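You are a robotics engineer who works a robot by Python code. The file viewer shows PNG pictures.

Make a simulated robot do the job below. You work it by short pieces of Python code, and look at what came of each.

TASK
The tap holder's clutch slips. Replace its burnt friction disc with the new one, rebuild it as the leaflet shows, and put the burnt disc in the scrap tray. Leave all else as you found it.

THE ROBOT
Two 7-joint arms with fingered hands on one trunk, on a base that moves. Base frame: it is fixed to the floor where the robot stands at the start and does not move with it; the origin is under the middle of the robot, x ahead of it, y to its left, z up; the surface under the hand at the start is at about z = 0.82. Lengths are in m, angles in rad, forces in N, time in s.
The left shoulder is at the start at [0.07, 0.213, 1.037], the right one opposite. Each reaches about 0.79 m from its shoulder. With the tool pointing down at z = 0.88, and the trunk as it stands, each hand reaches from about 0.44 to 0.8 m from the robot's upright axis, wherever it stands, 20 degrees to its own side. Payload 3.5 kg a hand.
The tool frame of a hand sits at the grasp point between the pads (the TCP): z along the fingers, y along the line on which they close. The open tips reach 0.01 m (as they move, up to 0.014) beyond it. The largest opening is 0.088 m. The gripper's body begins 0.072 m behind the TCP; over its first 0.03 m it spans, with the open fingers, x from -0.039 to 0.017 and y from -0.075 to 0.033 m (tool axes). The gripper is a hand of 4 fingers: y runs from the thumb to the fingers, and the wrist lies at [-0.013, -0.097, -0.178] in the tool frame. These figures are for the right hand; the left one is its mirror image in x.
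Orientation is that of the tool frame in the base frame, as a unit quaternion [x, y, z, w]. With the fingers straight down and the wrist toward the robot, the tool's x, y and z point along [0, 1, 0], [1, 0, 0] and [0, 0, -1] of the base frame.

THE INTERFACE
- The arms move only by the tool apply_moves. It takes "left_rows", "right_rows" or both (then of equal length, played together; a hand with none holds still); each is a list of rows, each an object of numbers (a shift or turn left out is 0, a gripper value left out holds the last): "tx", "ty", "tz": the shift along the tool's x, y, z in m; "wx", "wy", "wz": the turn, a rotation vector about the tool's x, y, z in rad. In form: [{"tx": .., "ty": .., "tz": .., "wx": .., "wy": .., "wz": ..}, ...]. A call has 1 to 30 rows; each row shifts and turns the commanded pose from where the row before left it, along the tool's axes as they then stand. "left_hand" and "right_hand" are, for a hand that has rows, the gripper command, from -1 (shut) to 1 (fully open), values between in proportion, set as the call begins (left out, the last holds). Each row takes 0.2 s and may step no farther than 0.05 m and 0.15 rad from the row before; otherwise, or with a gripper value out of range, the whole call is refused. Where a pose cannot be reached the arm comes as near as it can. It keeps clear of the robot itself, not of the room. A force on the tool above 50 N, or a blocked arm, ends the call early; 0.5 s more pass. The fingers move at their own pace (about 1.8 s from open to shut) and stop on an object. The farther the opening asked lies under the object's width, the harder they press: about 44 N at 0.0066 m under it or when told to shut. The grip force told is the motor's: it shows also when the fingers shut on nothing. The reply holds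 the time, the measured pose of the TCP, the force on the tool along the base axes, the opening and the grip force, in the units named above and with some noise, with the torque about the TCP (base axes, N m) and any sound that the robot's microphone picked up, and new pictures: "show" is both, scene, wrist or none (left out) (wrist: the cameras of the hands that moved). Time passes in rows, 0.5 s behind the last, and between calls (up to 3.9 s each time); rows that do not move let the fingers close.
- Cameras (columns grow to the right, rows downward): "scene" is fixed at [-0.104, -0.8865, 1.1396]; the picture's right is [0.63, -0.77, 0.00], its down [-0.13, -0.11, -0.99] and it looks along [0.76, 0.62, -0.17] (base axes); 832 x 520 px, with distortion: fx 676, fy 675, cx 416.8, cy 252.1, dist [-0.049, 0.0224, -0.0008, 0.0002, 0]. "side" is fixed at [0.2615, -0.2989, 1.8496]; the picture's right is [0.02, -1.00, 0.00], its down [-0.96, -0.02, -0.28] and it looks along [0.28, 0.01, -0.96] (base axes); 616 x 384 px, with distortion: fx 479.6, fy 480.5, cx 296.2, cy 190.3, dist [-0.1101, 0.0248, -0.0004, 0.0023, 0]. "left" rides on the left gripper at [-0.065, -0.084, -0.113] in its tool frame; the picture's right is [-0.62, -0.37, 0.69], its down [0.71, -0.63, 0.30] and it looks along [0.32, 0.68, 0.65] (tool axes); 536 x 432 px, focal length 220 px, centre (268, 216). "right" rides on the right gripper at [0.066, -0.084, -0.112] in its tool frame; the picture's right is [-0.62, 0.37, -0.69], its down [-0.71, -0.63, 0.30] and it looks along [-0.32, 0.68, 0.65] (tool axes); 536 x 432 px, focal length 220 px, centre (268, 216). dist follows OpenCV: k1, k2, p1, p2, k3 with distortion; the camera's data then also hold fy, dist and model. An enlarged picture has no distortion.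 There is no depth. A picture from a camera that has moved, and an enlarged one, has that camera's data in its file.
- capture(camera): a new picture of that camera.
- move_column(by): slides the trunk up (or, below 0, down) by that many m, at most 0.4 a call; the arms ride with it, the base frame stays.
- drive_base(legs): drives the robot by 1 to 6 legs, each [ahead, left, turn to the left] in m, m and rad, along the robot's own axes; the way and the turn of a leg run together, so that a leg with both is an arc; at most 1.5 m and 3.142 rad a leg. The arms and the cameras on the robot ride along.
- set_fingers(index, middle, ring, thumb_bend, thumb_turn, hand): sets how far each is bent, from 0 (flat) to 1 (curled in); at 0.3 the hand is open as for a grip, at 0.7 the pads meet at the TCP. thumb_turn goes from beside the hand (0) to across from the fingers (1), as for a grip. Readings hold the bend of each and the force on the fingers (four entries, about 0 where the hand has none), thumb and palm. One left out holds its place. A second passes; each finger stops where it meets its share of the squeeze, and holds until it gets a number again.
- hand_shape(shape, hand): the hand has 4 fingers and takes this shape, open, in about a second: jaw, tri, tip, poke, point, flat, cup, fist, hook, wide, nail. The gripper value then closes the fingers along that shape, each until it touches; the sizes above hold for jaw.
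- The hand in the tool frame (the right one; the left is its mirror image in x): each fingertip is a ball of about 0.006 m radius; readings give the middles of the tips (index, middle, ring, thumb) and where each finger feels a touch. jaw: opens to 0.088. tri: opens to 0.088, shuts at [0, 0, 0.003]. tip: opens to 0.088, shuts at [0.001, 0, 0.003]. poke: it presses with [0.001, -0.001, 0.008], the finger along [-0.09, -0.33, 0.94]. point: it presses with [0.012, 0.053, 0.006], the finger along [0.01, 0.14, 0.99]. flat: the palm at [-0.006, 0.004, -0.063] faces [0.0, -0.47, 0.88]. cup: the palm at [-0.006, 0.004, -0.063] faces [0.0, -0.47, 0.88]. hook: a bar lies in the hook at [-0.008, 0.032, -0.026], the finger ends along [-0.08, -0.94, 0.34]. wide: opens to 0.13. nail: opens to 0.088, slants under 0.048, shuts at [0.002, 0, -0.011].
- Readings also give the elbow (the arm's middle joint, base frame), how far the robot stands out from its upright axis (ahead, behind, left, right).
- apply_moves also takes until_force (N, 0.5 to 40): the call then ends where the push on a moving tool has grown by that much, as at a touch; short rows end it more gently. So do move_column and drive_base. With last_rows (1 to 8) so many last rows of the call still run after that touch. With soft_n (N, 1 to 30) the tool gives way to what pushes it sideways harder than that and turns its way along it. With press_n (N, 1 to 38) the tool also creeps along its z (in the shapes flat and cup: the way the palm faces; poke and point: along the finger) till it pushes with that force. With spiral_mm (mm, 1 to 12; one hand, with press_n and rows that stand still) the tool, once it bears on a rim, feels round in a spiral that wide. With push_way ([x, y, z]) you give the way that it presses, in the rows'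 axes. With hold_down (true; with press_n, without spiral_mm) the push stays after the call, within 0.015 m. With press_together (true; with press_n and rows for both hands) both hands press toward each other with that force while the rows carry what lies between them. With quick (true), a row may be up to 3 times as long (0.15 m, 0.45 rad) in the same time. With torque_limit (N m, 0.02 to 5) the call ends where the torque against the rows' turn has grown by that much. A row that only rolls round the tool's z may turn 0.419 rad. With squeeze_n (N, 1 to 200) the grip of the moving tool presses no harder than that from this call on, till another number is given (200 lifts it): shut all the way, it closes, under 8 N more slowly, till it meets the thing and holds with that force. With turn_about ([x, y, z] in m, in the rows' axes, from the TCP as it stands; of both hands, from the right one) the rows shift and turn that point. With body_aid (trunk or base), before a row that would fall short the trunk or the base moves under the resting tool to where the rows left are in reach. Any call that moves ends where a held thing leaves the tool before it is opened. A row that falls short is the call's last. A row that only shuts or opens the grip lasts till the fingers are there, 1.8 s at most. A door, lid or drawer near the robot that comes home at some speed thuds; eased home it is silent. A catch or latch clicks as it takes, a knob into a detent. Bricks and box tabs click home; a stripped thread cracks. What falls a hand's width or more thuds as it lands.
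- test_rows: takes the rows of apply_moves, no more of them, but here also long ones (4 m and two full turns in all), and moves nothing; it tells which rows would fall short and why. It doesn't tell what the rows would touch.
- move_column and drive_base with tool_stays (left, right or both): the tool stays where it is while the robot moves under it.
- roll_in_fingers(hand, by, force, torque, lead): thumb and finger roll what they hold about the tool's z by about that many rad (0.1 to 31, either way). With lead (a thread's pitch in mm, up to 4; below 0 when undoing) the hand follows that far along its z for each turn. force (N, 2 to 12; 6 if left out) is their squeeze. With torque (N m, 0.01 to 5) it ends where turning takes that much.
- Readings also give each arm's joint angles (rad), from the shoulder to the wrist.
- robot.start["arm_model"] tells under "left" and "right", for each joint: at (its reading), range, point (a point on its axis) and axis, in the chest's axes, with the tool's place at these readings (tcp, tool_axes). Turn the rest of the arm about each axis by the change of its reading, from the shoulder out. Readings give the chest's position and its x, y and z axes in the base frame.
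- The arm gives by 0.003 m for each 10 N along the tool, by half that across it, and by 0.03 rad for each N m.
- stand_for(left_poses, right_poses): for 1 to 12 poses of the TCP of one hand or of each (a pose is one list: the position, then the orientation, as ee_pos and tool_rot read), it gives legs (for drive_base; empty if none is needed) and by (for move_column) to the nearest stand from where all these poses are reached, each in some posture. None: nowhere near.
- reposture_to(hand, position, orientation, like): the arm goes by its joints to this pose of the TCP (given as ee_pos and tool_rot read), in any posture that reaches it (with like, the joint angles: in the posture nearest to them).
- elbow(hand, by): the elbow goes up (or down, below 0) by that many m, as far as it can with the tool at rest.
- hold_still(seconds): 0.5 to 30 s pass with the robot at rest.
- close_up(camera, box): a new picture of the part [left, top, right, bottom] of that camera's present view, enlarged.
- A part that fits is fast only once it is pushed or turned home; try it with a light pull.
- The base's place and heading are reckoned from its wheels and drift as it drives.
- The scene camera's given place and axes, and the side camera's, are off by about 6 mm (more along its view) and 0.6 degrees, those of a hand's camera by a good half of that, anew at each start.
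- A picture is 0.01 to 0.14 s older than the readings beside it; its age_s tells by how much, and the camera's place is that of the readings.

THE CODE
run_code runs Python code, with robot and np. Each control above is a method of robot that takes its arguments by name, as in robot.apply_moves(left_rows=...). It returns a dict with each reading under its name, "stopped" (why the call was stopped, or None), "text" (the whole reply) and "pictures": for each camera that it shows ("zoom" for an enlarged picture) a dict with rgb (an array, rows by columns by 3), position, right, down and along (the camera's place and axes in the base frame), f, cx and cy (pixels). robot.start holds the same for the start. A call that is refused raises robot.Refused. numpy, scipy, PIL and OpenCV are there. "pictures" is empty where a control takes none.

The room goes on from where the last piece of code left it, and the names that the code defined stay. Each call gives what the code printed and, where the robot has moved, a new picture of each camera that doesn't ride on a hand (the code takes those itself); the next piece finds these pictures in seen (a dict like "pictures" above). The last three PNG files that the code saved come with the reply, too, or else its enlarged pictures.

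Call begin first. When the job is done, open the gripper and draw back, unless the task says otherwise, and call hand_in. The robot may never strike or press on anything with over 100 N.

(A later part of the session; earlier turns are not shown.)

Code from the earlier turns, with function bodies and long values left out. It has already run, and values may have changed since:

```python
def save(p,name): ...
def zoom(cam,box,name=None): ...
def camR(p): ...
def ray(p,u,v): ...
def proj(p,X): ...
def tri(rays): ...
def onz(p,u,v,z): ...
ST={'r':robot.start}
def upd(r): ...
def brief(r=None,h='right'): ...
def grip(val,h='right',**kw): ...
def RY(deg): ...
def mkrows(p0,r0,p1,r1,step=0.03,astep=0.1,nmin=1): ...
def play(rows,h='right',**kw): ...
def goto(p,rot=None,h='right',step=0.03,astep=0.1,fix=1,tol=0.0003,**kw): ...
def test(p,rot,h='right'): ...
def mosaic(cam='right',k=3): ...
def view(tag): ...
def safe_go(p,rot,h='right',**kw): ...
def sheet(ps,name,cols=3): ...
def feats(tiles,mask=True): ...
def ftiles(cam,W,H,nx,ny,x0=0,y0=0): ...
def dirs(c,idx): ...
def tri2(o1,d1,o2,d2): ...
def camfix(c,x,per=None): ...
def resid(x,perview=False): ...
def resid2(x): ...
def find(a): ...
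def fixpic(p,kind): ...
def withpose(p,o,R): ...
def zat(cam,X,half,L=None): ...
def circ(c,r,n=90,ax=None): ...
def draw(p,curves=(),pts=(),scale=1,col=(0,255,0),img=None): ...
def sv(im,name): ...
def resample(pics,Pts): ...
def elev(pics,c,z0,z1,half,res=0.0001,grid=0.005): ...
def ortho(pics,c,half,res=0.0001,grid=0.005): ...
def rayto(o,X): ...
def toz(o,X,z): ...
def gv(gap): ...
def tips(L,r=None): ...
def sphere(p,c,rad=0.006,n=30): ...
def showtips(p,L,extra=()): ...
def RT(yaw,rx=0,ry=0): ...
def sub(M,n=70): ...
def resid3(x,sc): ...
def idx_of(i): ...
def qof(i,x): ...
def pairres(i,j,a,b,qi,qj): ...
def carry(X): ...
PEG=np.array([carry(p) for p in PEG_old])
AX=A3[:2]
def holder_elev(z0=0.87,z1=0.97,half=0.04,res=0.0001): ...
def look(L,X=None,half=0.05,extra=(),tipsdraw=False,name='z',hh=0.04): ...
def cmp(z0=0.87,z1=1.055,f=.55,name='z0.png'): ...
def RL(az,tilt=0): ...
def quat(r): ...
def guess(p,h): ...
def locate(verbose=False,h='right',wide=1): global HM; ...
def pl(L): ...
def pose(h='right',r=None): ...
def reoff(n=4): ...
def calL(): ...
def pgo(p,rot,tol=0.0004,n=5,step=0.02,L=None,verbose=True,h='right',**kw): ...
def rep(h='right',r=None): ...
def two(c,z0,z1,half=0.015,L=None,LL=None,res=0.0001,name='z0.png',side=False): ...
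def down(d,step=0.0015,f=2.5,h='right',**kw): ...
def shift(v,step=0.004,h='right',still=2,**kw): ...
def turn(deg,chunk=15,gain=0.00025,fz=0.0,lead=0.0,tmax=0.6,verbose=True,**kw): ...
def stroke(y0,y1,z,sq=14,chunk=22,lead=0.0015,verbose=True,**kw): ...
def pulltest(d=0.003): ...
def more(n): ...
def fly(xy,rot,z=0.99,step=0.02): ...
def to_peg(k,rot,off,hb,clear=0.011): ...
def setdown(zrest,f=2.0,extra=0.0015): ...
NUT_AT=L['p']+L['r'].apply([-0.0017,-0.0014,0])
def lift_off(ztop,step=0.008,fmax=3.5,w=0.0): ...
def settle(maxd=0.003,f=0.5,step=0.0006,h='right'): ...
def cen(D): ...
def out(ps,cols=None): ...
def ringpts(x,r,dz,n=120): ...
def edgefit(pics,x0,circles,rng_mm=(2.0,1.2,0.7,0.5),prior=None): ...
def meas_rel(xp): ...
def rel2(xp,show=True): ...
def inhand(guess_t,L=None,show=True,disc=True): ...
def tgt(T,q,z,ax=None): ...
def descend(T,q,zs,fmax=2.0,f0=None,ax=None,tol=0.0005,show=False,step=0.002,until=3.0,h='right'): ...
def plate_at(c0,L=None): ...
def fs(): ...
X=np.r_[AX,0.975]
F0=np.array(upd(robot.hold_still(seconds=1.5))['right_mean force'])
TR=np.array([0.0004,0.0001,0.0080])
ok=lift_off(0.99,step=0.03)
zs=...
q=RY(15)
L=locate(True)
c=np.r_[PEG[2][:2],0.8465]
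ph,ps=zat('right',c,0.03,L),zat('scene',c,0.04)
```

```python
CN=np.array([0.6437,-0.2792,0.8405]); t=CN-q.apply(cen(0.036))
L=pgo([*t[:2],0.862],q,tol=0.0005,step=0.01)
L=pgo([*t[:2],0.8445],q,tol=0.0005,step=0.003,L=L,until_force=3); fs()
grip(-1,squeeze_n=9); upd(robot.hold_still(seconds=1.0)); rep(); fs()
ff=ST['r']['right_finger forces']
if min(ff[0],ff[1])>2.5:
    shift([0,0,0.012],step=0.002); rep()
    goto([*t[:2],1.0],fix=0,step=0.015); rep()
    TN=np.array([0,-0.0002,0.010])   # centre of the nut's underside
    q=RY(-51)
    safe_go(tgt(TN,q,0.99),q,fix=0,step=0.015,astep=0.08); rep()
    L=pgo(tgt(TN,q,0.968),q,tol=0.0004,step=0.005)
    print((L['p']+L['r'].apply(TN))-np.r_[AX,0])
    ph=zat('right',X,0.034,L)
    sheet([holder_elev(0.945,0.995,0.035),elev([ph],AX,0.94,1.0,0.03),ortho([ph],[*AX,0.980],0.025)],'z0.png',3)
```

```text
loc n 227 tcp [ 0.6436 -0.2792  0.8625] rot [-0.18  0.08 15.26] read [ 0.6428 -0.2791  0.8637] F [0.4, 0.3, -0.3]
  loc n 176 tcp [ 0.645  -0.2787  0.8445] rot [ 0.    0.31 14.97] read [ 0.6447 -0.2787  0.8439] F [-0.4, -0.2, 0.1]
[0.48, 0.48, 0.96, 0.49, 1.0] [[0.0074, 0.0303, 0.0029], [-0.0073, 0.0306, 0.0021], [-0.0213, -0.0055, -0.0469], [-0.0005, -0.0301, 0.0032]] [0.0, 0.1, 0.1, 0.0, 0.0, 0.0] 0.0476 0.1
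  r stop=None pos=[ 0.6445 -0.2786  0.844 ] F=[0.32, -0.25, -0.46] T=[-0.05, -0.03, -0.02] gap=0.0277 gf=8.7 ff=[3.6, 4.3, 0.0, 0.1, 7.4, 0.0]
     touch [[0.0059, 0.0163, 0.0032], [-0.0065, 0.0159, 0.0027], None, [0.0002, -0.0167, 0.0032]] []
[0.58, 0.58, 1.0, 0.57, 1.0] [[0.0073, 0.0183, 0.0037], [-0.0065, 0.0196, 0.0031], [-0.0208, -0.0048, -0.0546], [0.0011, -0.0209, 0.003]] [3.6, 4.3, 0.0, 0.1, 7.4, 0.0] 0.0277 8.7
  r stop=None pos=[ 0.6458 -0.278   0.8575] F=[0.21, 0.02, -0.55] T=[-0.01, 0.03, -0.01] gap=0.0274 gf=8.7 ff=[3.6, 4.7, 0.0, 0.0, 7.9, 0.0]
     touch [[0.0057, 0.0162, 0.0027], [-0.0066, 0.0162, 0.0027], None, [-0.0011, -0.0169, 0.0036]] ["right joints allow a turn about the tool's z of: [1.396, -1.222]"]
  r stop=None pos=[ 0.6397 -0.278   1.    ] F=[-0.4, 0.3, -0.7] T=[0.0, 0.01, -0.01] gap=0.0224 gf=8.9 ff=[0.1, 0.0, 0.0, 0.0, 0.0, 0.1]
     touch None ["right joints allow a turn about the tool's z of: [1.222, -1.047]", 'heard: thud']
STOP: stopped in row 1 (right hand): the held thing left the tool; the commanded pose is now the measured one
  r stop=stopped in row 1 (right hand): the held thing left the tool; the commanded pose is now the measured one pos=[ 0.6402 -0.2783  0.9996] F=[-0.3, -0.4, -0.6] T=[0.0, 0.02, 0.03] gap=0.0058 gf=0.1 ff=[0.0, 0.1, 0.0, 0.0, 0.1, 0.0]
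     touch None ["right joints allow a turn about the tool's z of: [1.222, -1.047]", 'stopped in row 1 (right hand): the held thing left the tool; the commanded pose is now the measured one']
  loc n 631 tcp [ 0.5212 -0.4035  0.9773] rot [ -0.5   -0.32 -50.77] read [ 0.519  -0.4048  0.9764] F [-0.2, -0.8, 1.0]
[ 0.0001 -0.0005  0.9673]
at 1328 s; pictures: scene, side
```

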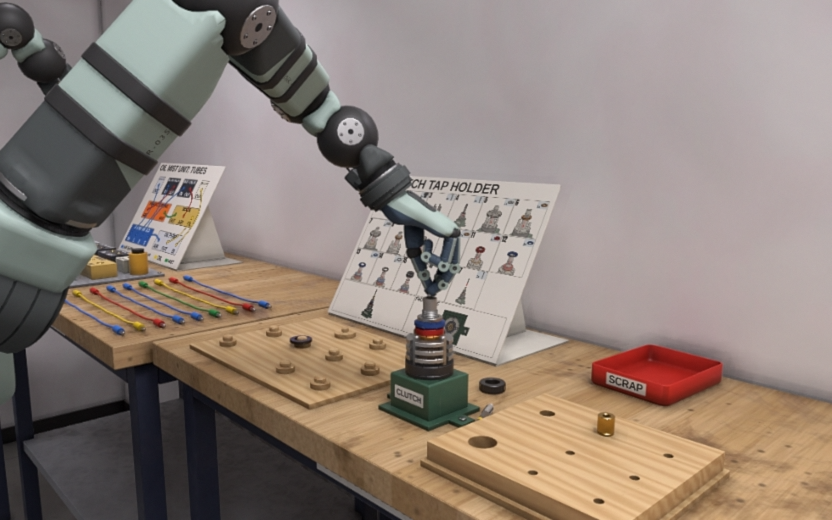

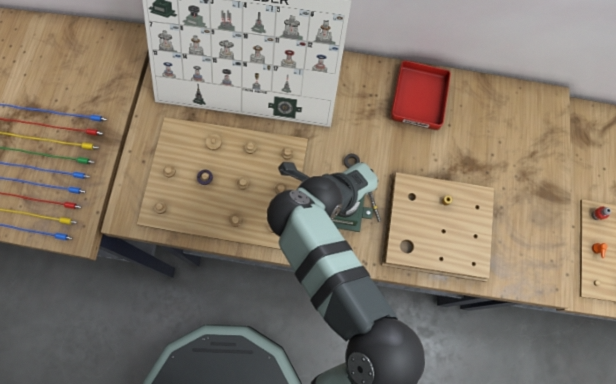

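```python
shift([0,0,0.03],step=0.01)
grip(gv(0.05),squeeze_n=30); fs()
pd=zoom('side',[300,130,400,192]); ps=zoom('scene',[440,350,560,425])
out([pd,ps])
print(ST['r']['right_joint angles'])
for j in robot.start['arm_model']['right']['joints'] if isinstance(robot.start['arm_model']['right'],dict) and 'joints' in robot.start['arm_model']['right'] else []: print(j['range'])
```

```text
[0.47, 0.48, 0.95, 0.49, 1.0] [[0.0072, 0.0314, 0.0018], [-0.0073, 0.0312, 0.0033], [-0.0215, -0.0058, -0.0474], [0.0, -0.0308, 0.0019]] [0.0, 0.0, 0.0, 0.0, 0.1, 0.0] 0.0484 0.1
[2.726, 0.419, 0.501, 1.754, 1.229, -0.281, 0.206]
at 1330 s; pictures: scene, side, p64.png
```

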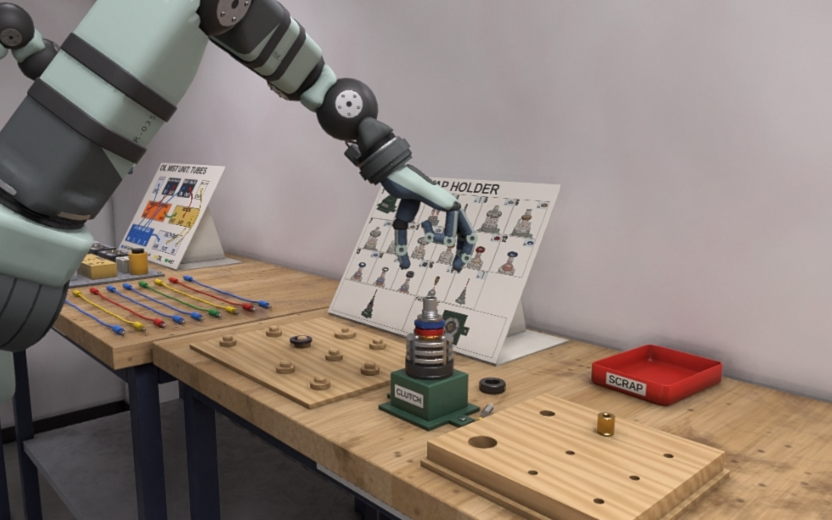

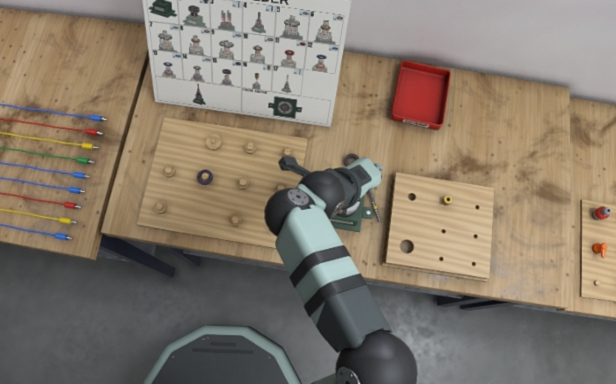

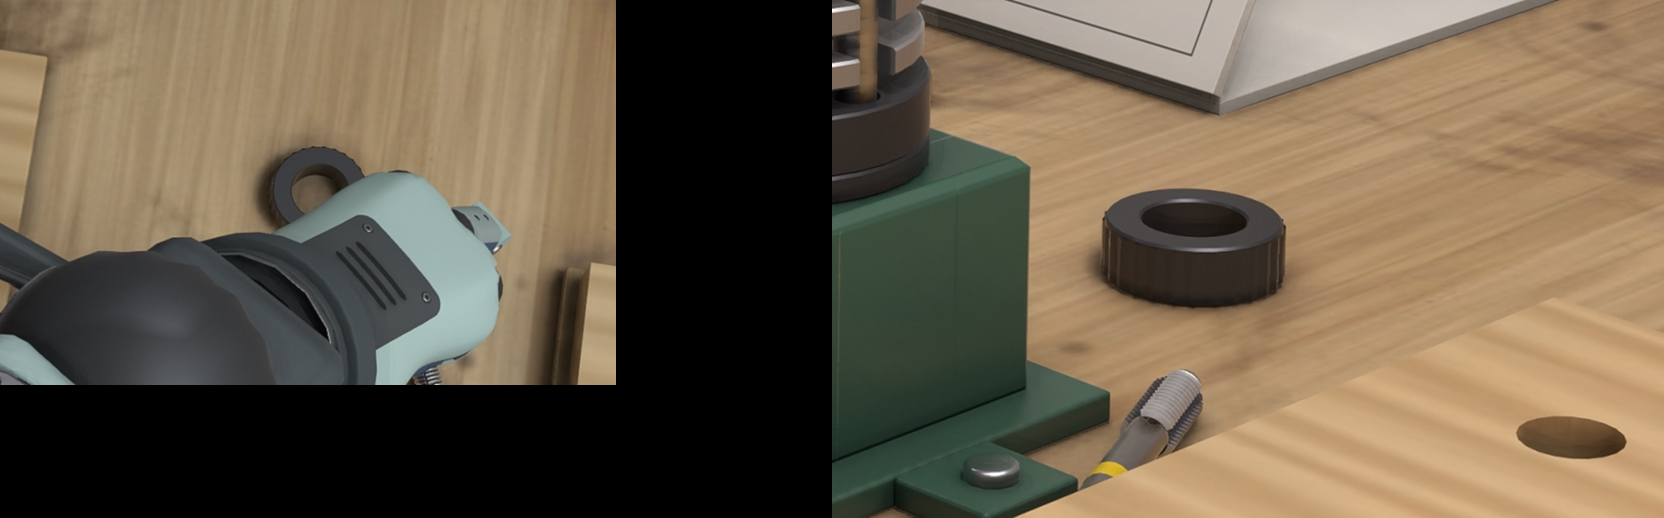

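```python
def ray_z(p,uv,z):
    d=camR(p)@np.array([(uv[0]-p['cx'])/p['f'],(uv[1]-p['cy'])/p['f'],1.]); o=np.array(p['position']); return o+d*(z-o[2])/d[2]
q=RY(-20)
CN=np.array([0.645,-0.418,0.8247])
print(test([0.60,-0.41,1.0],q).split('\n')[0])
goto([0.60,-0.41,1.0],q,fix=0,step=0.02)
print(test([0.645,-0.418,0.90],q).split('\n')[0])
goto([0.645,-0.418,0.95],q,fix=0,step=0.02); rep()
goto([0.645,-0.418,0.89],q,fix=0,step=0.02); rep()
L=locate(True); c=np.r_[CN[:2],0.8307]
ph,ps=zat('right',c,0.04,L),zat('scene',c,0.04)
out([elev([ps],c,0.81,0.85,0.035),ortho([ph],c,0.035)]); fs()
```

```text
every row is in reach
every row is in reach
  r stop=None pos=[ 0.6453 -0.4179  0.9486] F=[0.6, 0.1, -0.2] T=[-0.01, 0.01, 0.02] gap=0.0482 gf=0.1 ff=[0.1, 0.0, 0.0, 0.0, 0.1, 0.1]
     touch None ["right joints allow a turn about the tool's z of: [0.873, -1.396]"]
  r stop=None pos=[ 0.6475 -0.4187  0.8907] F=[0.7, 0.2, -0.5] T=[-0.02, -0.02, 0.0] gap=0.0482 gf=0.1 ff=[0.1, 0.0, 0.0, 0.0, 0.1, 0.0]
     touch None ["right joints allow a turn about the tool's z of: [1.047, -1.571]"]
  loc n 225 tcp [ 0.6479 -0.4186  0.8897] rot [ -0.16   0.22 -20.07] read [ 0.6475 -0.4187  0.8907] F [0.7, 0.2, -0.5]
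[0.47, 0.48, 0.95, 0.49, 1.0] [[0.0072, 0.0314, 0.0018], [-0.0073, 0.0312, 0.0033], [-0.0215, -0.0058, -0.0474], [0.0, -0.0308, 0.0019]] [0.1, 0.0, 0.0, 0.0, 0.1, 0.0] 0.0482 0.1
at 1334 s; pictures: scene, side, p65.png
```

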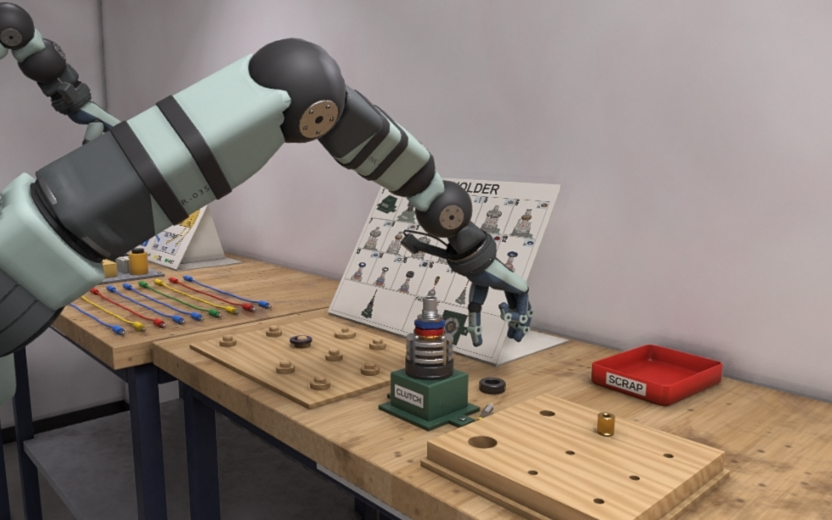

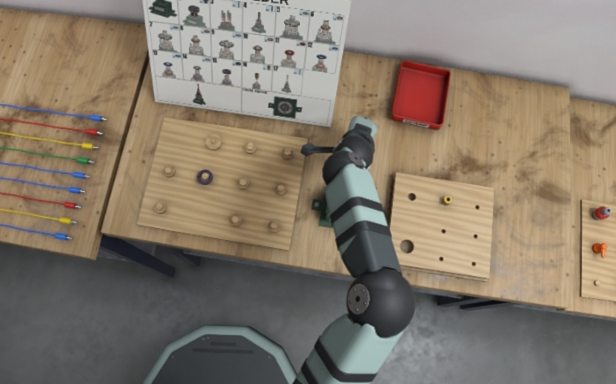

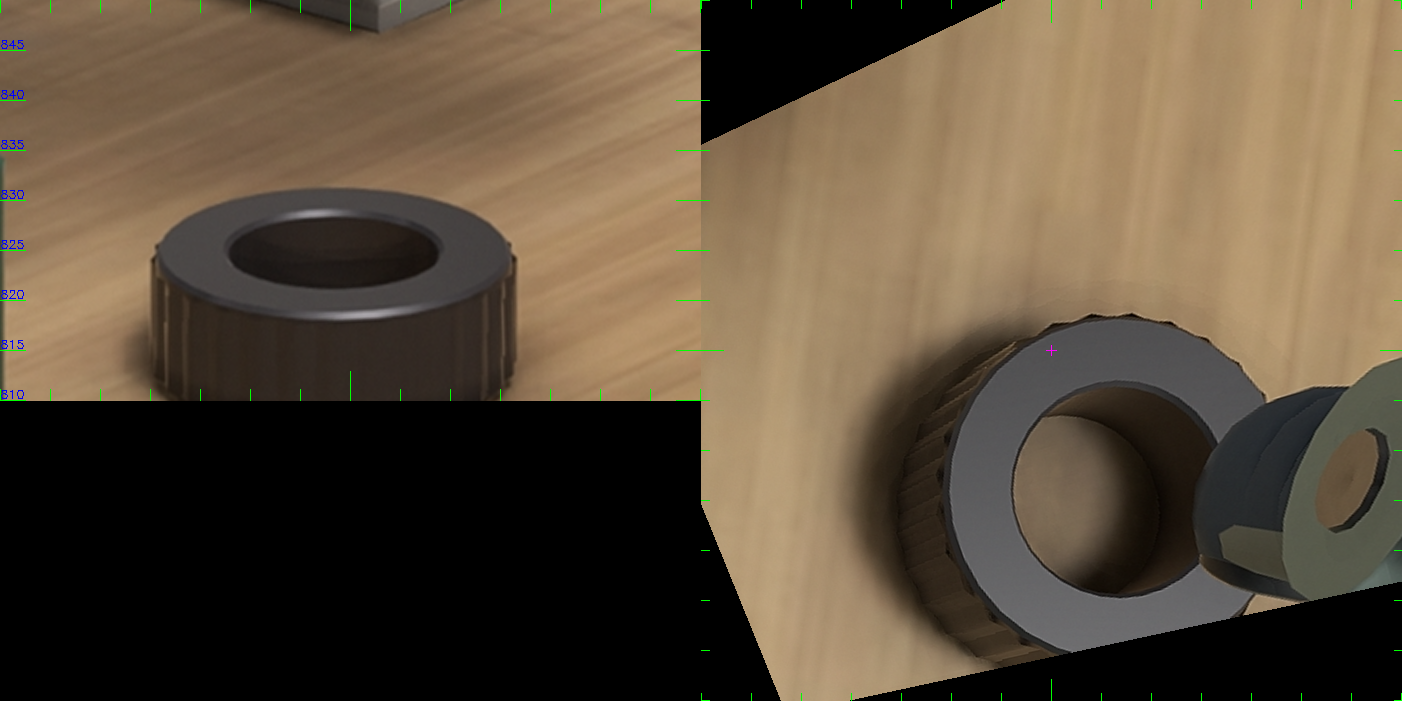

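```python
CN=np.array([0.6311,-0.425,0.8247]); q=RY(-58); t=CN-q.apply(cen(0.036))
print(test([*t[:2],0.90],q).split('\n')[0]); print(test([*t[:2],0.83],q).split('\n')[0])
goto([*t[:2],0.895],q,fix=0,step=0.02); rep()
goto([*t[:2],0.865],q,fix=0,step=0.005,until_force=3); rep()
L=locate(True); c=np.r_[CN[:2],0.8307]
ph,ps=zat('right',c,0.04,L),zat('scene',c,0.04)
out([zoom('scene',[340,200,600,420]),ortho([ph],c,0.03)]); fs()
```

```text
every row is in reach
every row is in reach
  r stop=None pos=[ 0.6303 -0.4233  0.8957] F=[0.2, -0.2, 0.1] T=[0.01, 0.0, 0.01] gap=0.0482 gf=0.0 ff=[0.0, 0.1, 0.0, 0.0, 0.0, 0.0]
     touch None ["right joints allow a turn about the tool's z of: [0.349, -2.269]"]
  r stop=None pos=[ 0.633  -0.423   0.8633] F=[0.2, -0.6, -0.5] T=[0.01, -0.01, 0.02] gap=0.0482 gf=0.0 ff=[0.0, 0.0, 0.1, 0.0, 0.0, 0.0]
     touch None ["right joints allow a turn about the tool's z of: [0.349, -2.269]"]
  loc n 154 tcp [ 0.6334 -0.4237  0.8632] rot [  0.02  -0.06 -57.59] read [ 0.633  -0.423   0.8633] F [0.2, -0.6, -0.5]
[0.47, 0.48, 0.95, 0.49, 1.0] [[0.0072, 0.0314, 0.0018], [-0.0073, 0.0312, 0.0033], [-0.0215, -0.0058, -0.0474], [0.0, -0.0308, 0.0019]] [0.0, 0.0, 0.1, 0.0, 0.0, 0.0] 0.0482 0.0
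at 1338 s; pictures: scene, side, p66.png
```

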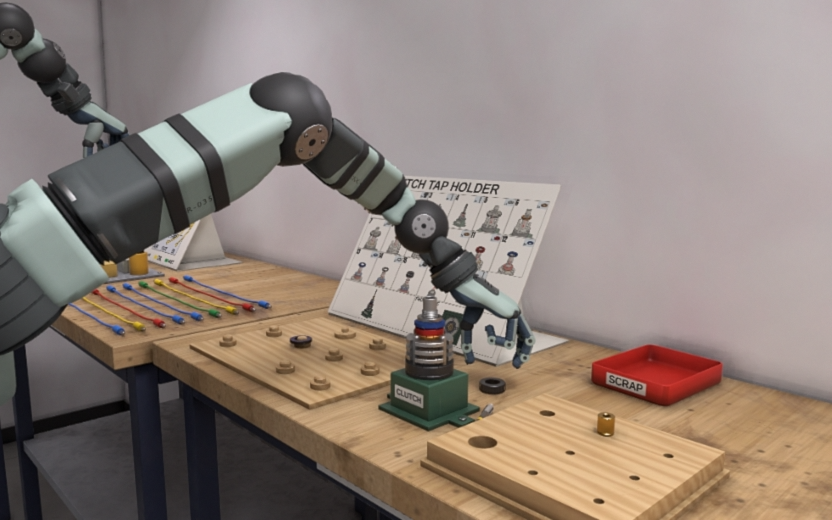

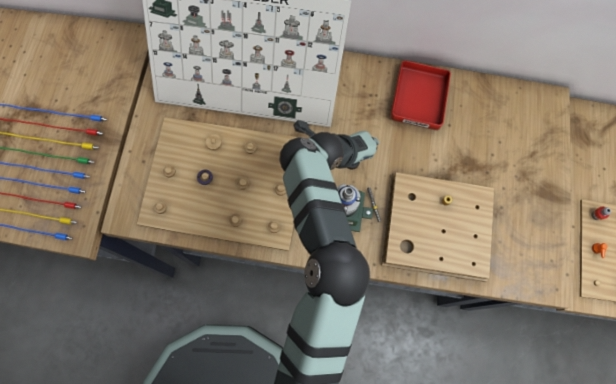

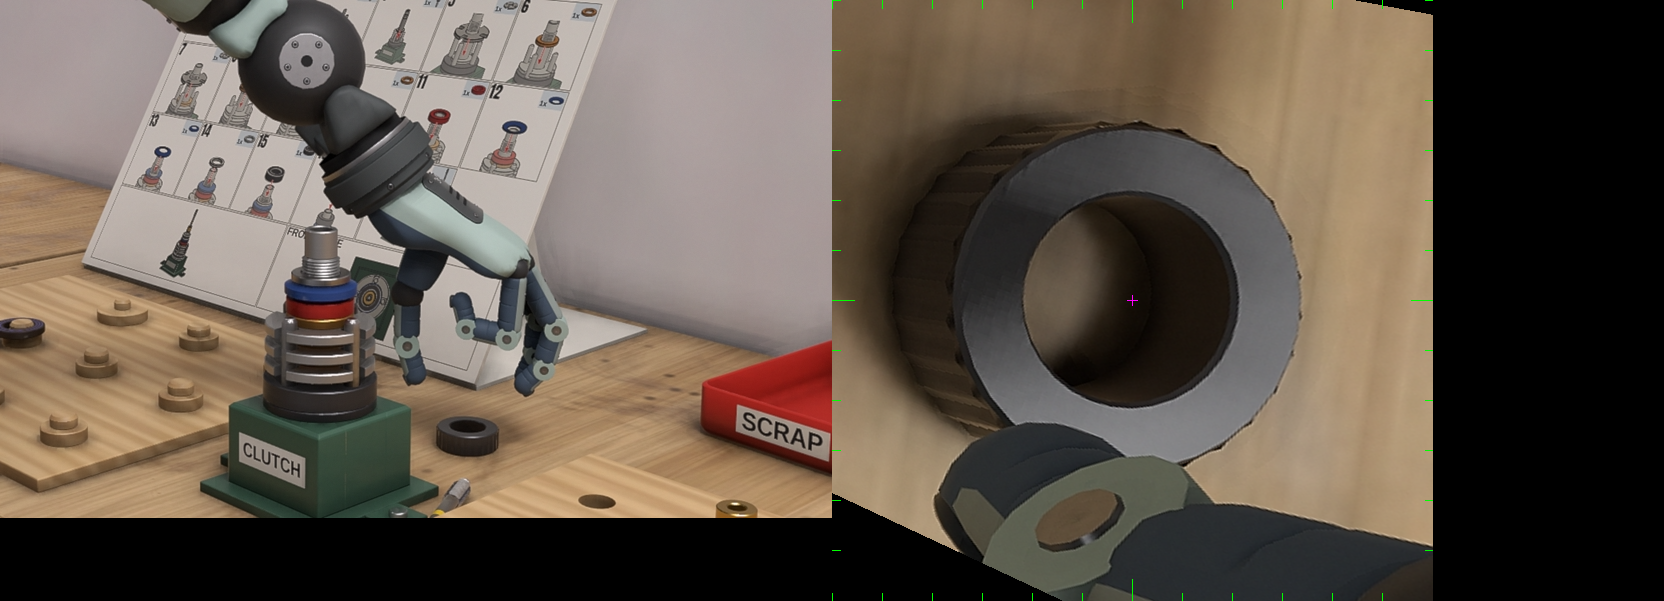

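```python
L=pgo([*t[:2],0.842],q,tol=0.0005,step=0.005,until_force=3)
L=pgo([*t[:2],0.8302],q,tol=0.0005,step=0.002,L=L,until_force=2.5); rep(); fs()
grip(-1,squeeze_n=12); upd(robot.hold_still(seconds=1.0)); rep(); fs()
ff=ST['r']['right_finger forces']
ims=[]
if min(ff[0],ff[1])>2.5:
    shift([0,0,0.012],step=0.002); rep()
    for k in range(3):
        L=locate(); c=L['p']+L['r'].apply([0,0,0.005]); ims.append(elev([zat('scene',c,0.05)],c,c[2]-0.015,c[2]+0.025,0.03))
        upd(robot.hold_still(seconds=4.0)); fs(); print(ST['r']['right_touch'])
    out(ims)
```

```text
loc n 141 tcp [ 0.6311 -0.4254  0.8423] rot [ -0.    -0.08 -58.1 ] read [ 0.6306 -0.4266  0.8435] F [-0.7, 0.0, 0.5]
  loc n 42 tcp [ 0.6311 -0.4254  0.8297] rot [ -0.15  -0.02 -58.02] read [ 0.6294 -0.4262  0.8302] F [-0.4, -0.5, -0.1]
  r stop=None pos=[ 0.6294 -0.4262  0.8302] F=[-0.4, -0.5, -0.1] T=[-0.03, -0.05, 0.0] gap=0.0482 gf=0.0 ff=[0.0, 0.1, 0.0, 0.1, 0.1, 0.0]
     touch None ["right joints allow a turn about the tool's z of: [0.524, -2.269]"]
[0.47, 0.48, 0.95, 0.49, 1.0] [[0.0072, 0.0314, 0.0018], [-0.0073, 0.0312, 0.0033], [-0.0215, -0.0058, -0.0474], [0.0, -0.0308, 0.0019]] [0.0, 0.1, 0.0, 0.1, 0.1, 0.0] 0.0482 0.0
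  r stop=None pos=[ 0.6296 -0.4266  0.8305] F=[-0.06, -0.01, -0.06] T=[0.01, 0.0, -0.04] gap=0.0273 gf=11.6 ff=[5.2, 5.9, 0.1, 0.1, 10.7, 0.0]
     touch [[0.0059, 0.0149, 0.0024], [-0.0062, 0.0144, 0.0029], None, [-0.0006, -0.0167, 0.0024]] []
[0.59, 0.58, 1.0, 0.56, 1.0] [[0.008, 0.0179, 0.0031], [-0.0065, 0.0189, 0.0025], [-0.0216, -0.0048, -0.0536], [-0.0005, -0.0214, 0.003]] [5.2, 5.9, 0.1, 0.1, 10.7, 0.0] 0.0273 11.6
  r stop=None pos=[ 0.6297 -0.4258  0.8427] F=[-0.29, 0.15, -0.39] T=[0.03, 0.0, 0.0] gap=0.0276 gf=12.1 ff=[5.6, 6.1, 0.0, 0.0, 11.3, 0.0]
     touch [[0.0054, 0.0155, 0.0019], [-0.0056, 0.015, 0.003], None, [-0.0001, -0.0173, 0.0012]] ["right joints allow a turn about the tool's z of: [0.524, -2.269]"]
[0.59, 0.58, 1.0, 0.55, 1.0] [[0.0084, 0.0193, 0.0034], [-0.0065, 0.0189, 0.0025], [-0.0212, -0.0041, -0.0552], [-0.0005, -0.0214, 0.003]] [5.7, 6.1, 0.0, 0.0, 11.2, 0.0] 0.0276 11.9
[[0.0067, 0.0145, 0.0024], [-0.0062, 0.015, 0.0027], None, [-0.0006, -0.0167, 0.0015]]
[0.59, 0.58, 1.0, 0.55, 1.0] [[0.0084, 0.0193, 0.0034], [-0.0077, 0.0197, 0.0032], [-0.0212, -0.0041, -0.0552], [0.0013, -0.0208, 0.002]] [5.3, 5.0, 0.1, 0.0, 10.6, 0.1] 0.0271 12.1
[[0.0056, 0.0149, 0.0027], [-0.0074, 0.015, 0.0038], None, [0.0003, -0.0173, 0.0011]]
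[0.59, 0.58, 1.0, 0.56, 1.0] [[0.0088, 0.0177, 0.0036], [-0.0079, 0.019, 0.0043], [-0.0212, -0.0041, -0.0552], [0.0001, -0.0212, 0.0009]] [4.9, 5.6, 0.0, 0.1, 10.5, 0.1] 0.027 12.2
[[0.006, 0.0153, 0.0024], [-0.0071, 0.0146, 0.0027], None, [-0.0015, -0.0163, 0.0019]]
at 1361 s; pictures: scene, side, p67.png
```

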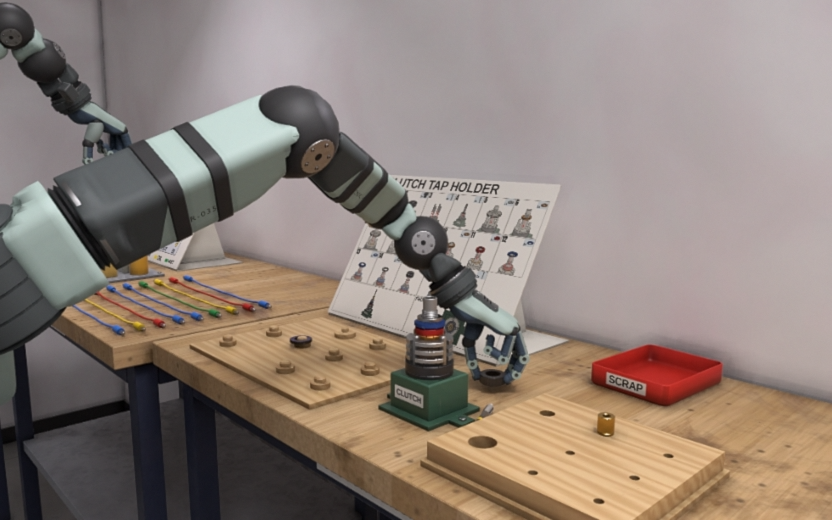

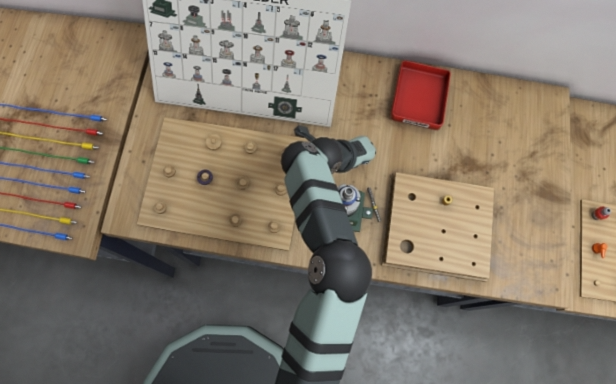

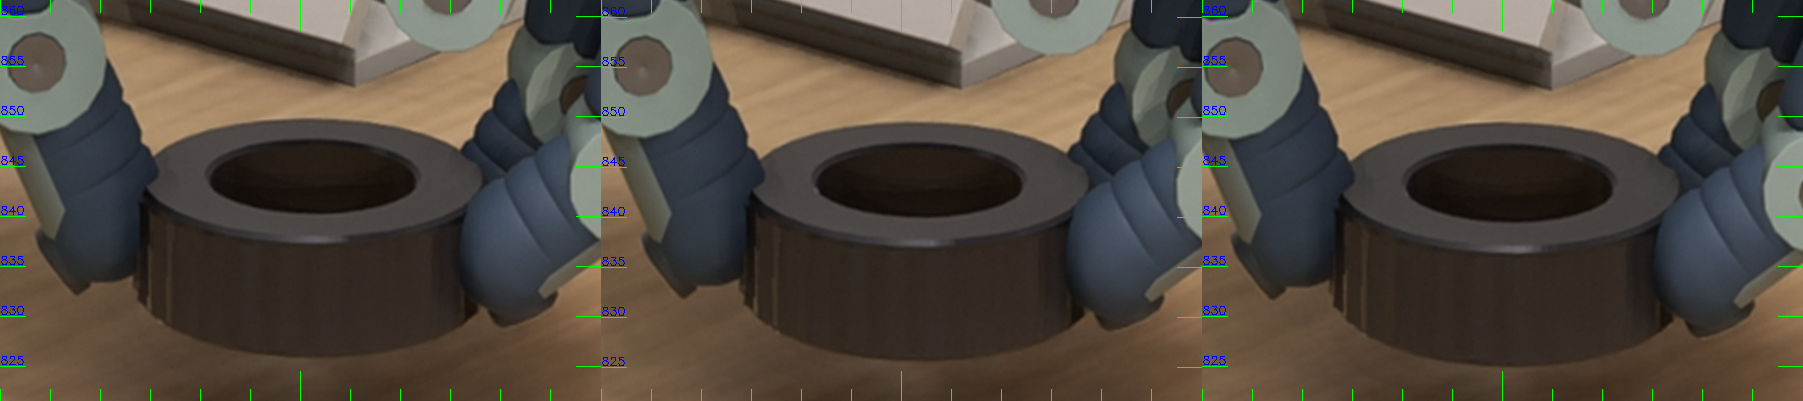

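```python
def held(minf=2.0):
    r=ST['r']; ff=r['right_finger forces']; 
    print('   at',pose()[0],'ff',ff,'touch',None if r['right_touch'] is None else [None if a is None else np.round(np.array(a)*1000,1).tolist() for a in r['right_touch']],[l for l in r['text'].split('\n') if 'heard' in l])
    return (not r['stopped']) and ff[4]>minf
def carry(ps,rot,step=0.008,astep=0.05):
    for p in ps:
        if 'every row' not in test(p,rot).split('\n')[0]: print('reach!',p); return False
        goto(p,rot,fix=0,step=step,astep=astep)
        if not held(): print('LOST?'); return False
    return True
q=RY(-51)
ok=carry([[0.622,-0.424,0.87],[0.61,-0.42,0.91],[0.595,-0.415,0.95],[0.58,-0.412,0.99]],q)
TN=np.array([0,0.0003,0.0115])
if ok: ok=carry([tgt(TN,q,0.978)],q)
if ok:
    L=pgo(tgt(TN,q,0.968),q,tol=0.0005,step=0.004,n=3); held()
    print((L['p']+L['r'].apply(TN))-np.r_[AX,0])
    ph=zat('right',X,0.034,L)
    sheet([holder_elev(0.945,0.995,0.03),elev([ph],AX,0.94,1.0,0.025),ortho([ph],[*AX,0.980],0.025)],'z1.png',3)
```

```text
at [ 0.6216 -0.4253  0.871 ] ff [4.9, 5.7, 0.0, 0.1, 10.4, 0.1] touch [[6.3, 15.1, 2.8], [-8.0, 15.0, 3.3], None, [-1.1, -16.8, 2.0]] []
   at [ 0.6094 -0.4183  0.9089] ff [5.1, 5.6, 0.0, 0.0, 10.6, 0.1] touch [[5.3, 14.1, 4.0], [-7.5, 15.1, 3.2], None, [-0.9, -17.1, 1.8]] []
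STOP: stopped in row 5 (right hand): the held thing left the tool; the commanded pose is now the measured one
Traceback (most recent call last):
  File "code144", line 12, in <module>
    ok=carry([[0.622,-0.424,0.87],[0.61,-0.42,0.91],[0.595,-0.415,0.95],[0.58,-0.412,0.99]],q)
  File "code144", line 9, in carry
    if not held(): print('LOST?'); return False
           ~~~~^^
  File "code144", line 3, in held
    print('   at',pose()[0],'ff',ff,'touch',None if r['right_touch'] is None else [None if a is None else np.round(np.array(a)*1000,1).tolist() for a in r['right_touch']],[l for l in r['text'].split('\n') if 'heard' in l])
                                                    ~^^^^^^^^^^^^^^^
KeyError: 'right_touch'
at 1365 s; pictures: scene, side
```

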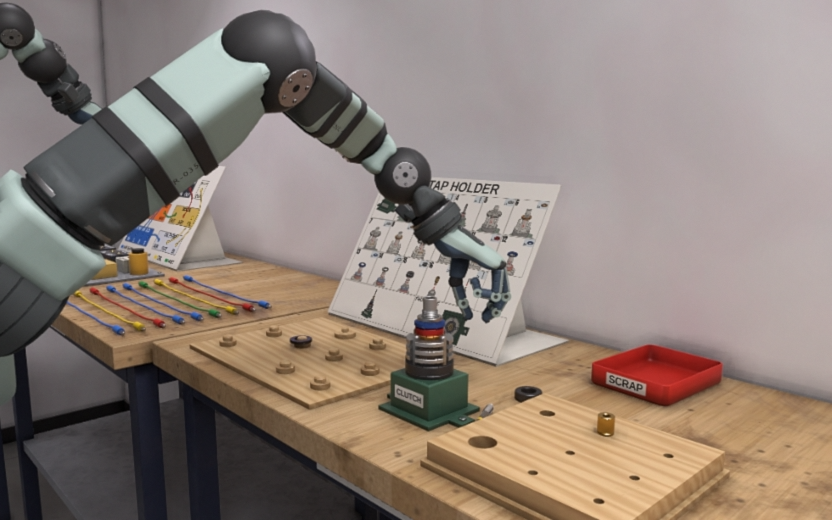

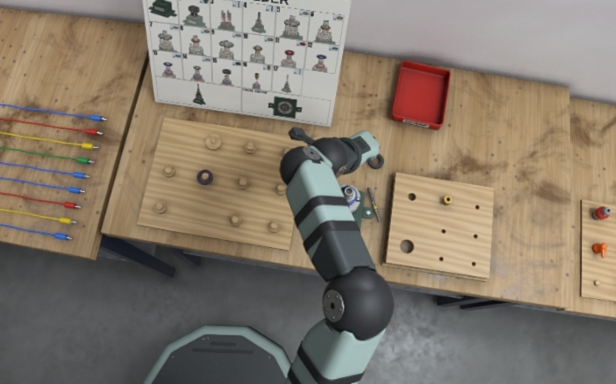

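```python
print(ST['r']['text'])
r=upd(robot.hold_still(seconds=0.5)); fs()
grip(gv(0.05),squeeze_n=30); fs()
pd=zoom('side',[320,130,420,192]); ps=zoom('scene',[460,350,580,425])
out([pd,ps])
print(robot.start['arm_model']['right'])
```

```text
time: 1365.0
left_ee_pos: [0.4696, 0.2658, 1.1017]
left_tool_rot: [0.709, 0.705, 0.002, -0.001]
left_ft_force: [0.0, -0.2, 0.6]
left_ft_torque: [0.05, -0.02, 0.03]
left_finger_gap: 0.0575
left_gripper_force: 0.0
left_shape: tip
left_bend: [0.44, 0.93, 0.95, 0.44, 0.99]
left_finger forces: [0.0, 0.1, 0.0, 0.0, 0.1, 0.0]
left_fingertips: [[-0.0015, 0.0337, 0.0045], [0.0062, -0.0029, -0.0402], [0.0209, -0.0059, -0.0472], [-0.0006, -0.0348, 0.003]]
left_joint angles: [2.887, 0.935, 0.908, 1.686, 1.426, -0.36, -0.93]
left_elbow: [0.1454, 0.3611, 1.2215]
right_ee_pos: [0.6025, -0.4159, 0.931]
right_tool_rot: [0.942, 0.335, -0.001, 0.002]
right_ft_force: [-0.2, -0.1, 0.3]
right_ft_torque: [0.02, -0.01, 0.05]
right_finger_gap: 0.0105
right_gripper_force: 0.1
right_shape: tri
right_bend: [0.66, 0.67, 0.95, 0.65, 1.0]
right_finger forces: [0.1, 0.0, 0.0, 0.0, 0.0, 0.1]
right_fingertips: [[0.0063, 0.0111, 0.0034], [-0.0075, 0.0099, 0.0029], [-0.0209, -0.0058, -0.0467], [-0.0001, -0.0117, 0.002]]
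right_joint angles: [2.372, 0.375, 0.508, 1.424, 1.114, -0.18, 0.143]
right_elbow: [0.2883, -0.3843, 1.2229]
right joints allow a turn about the tool's z of: [0.698, -2.443]
trunk travel left (down, up): [-0.601, 0.239]
robot x, y, heading: [0.0091, -0.0804, 0.0]
stands out: [0.628, 0.265, 0.514, 0.386]
chest position: [0.0126, -0.0779, 1.038]
chest axes: [[1.0, -0.0003, -0.0033], [0.0003, 1.0, -0.0005], [0.0033, 0.0005, 1.0]]
stopped in row 5 (right hand): the held thing left the tool; the commanded pose is now the measured one
[0.7, 0.71, 0.95, 0.7, 1.0] [[0.0071, 0.0043, 0.0023], [-0.0072, 0.0032, 0.0029], [-0.0213, -0.0054, -0.0462], [0.0003, -0.0043, 0.0033]] [0.1, 0.1, 0.0, 0.0, 0.0, 0.0] 0.0001 11.5
[0.47, 0.48, 0.95, 0.5, 1.0] [[0.0081, 0.031, 0.0034], [-0.0075, 0.0306, 0.0032], [-0.0215, -0.0064, -0.0473], [0.0002, -0.0315, 0.002]] [0.1, 0.0, 0.0, 0.0, 0.0, 0.0] 0.0488 0.0
{'at': [2.96113, -0.04241, -1.19852, 1.63555, -1.18246, -0.7196, -0.02443], 'range': [[-1.15192, 2.96706], [-0.40143, 2.56563], [-2.56563, 2.56563], [0.03491, 2.51327], [-1.46608, 1.46608], [-2.00713, 2.00713], [-3.00197, 3.00197]], 'point': [[0.0678, -0.1438, 0.0005], [0.0678, -0.2113, 0.0006], [0.0834, -0.2074, 0.0877], [0.1306, -0.2252, 0.2901], [0.2146, -0.4321, 0.299], [0.2854, -0.4333, 0.2845], [0.3187, -0.4334, 0.2407]], 'axis': [[0.0, -1.0, 0.0016], [0.9841, -0.0003, -0.1774], [0.1772, 0.044, 0.9832], [0.914, 0.3632, -0.181], [-0.2004, 0.0163, -0.9796], [-0.0196, -0.9997, -0.0126], [0.6046, -0.0018, -0.7965]], 'slides': [False, False, False, False, False, False, False], 'tcp': [0.3829, -0.4211, 0.1069], 'tool_axes': [[0.0001, 1.0, -0.0022], [1.0, -0.0001, 0.0035], [0.0035, -0.0022, -1.0]]}
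at 1367 s; pictures: scene, side, p68.png
```

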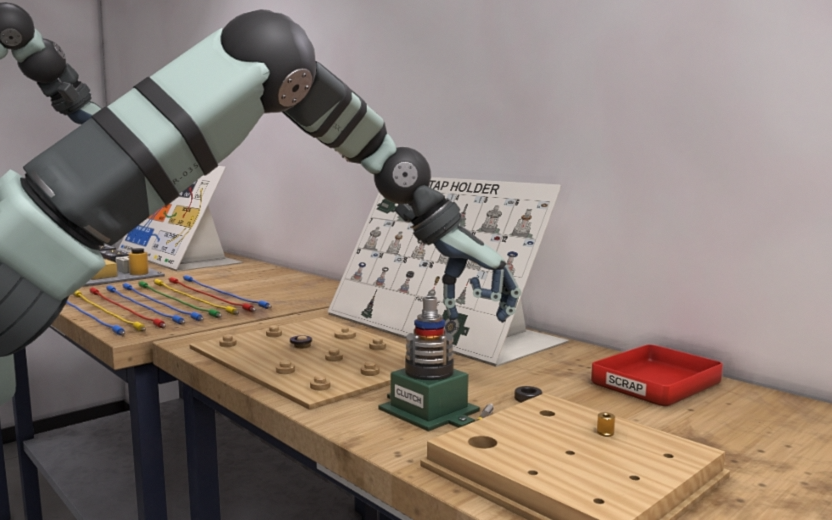

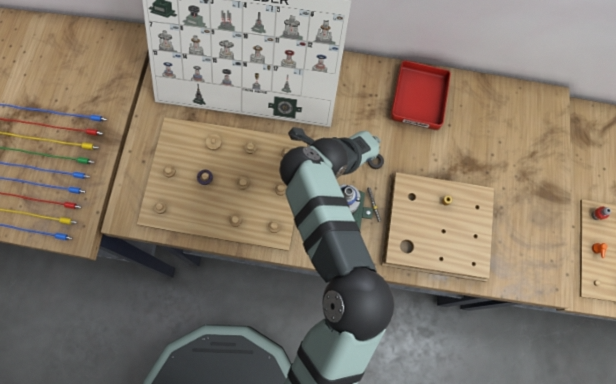

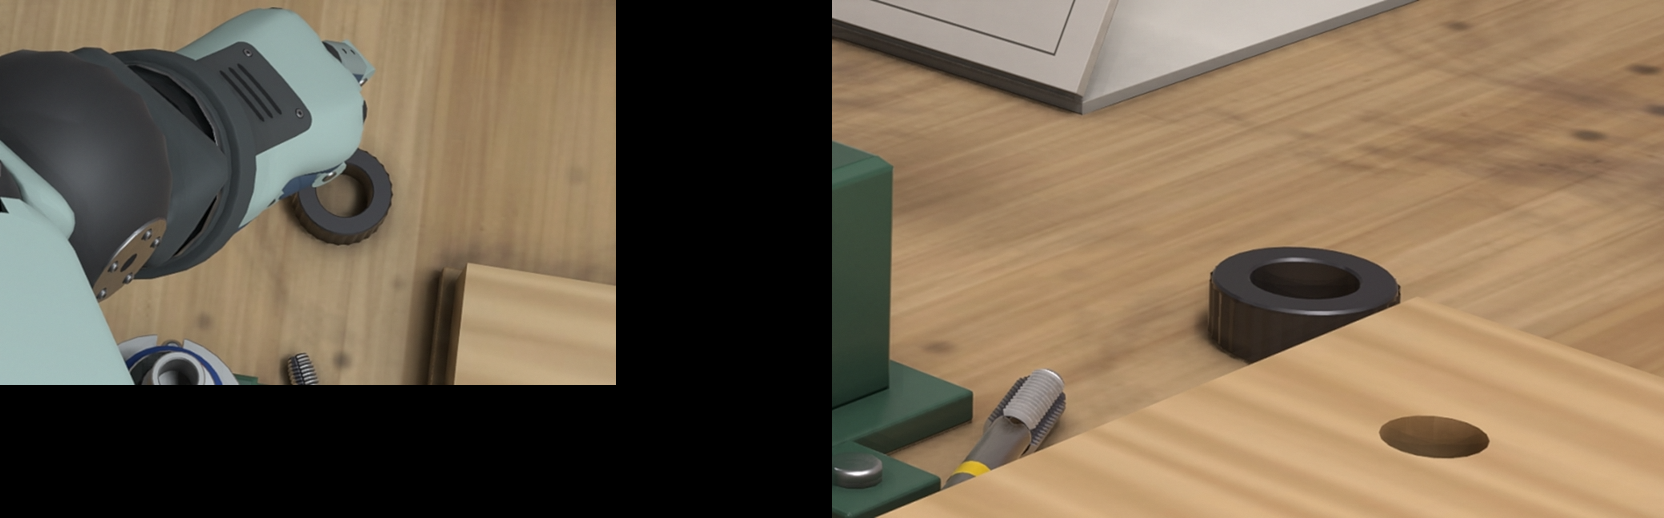

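```python
def held(minf=2.0):
    r=ST['r']; ff=r['right_finger forces']; T=r.get('right_touch')
    print('   at',pose()[0],'ff',ff,'touch',None if T is None else [None if a is None else np.round(np.array(a)*1000,1).tolist() for a in T],[l for l in r['text'].split('\n') if 'heard' in l])
    return (not r['stopped']) and ff[4]>minf
pd=zat('side',[0.63,-0.478,0.8307],0.06); ps=zat('scene',[0.63,-0.478,0.8307],0.05)
q=RY(-40)
print(test([0.63,-0.478,0.89],q).split('\n')[0])
goto([0.63,-0.478,0.92],q,fix=0,step=0.02); goto([0.63,-0.478,0.885],q,fix=0,step=0.01,until_force=3); rep()
L=locate(True); c=np.array([0.63,-0.478,0.8307]); ph=zat('right',c,0.05,L)
out([ortho([pd],c,0.06,res=0.0002),ortho([ph],c,0.03)])
```

```text
every row is in reach
  r stop=None pos=[ 0.6278 -0.4808  0.8851] F=[-0.7, 0.1, -0.1] T=[0.0, -0.03, 0.01] gap=0.0489 gf=0.1 ff=[0.0, 0.1, 0.0, 0.0, 0.1, 0.1]
     touch None ["right joints allow a turn about the tool's z of: [0.698, -1.745]"]
  loc n 194 tcp [ 0.6294 -0.4802  0.8849] rot [  0.34   0.05 -39.65] read [ 0.6278 -0.4808  0.8851] F [-0.7, 0.1, -0.1]
at 1370 s; pictures: scene, side, p69.png
```

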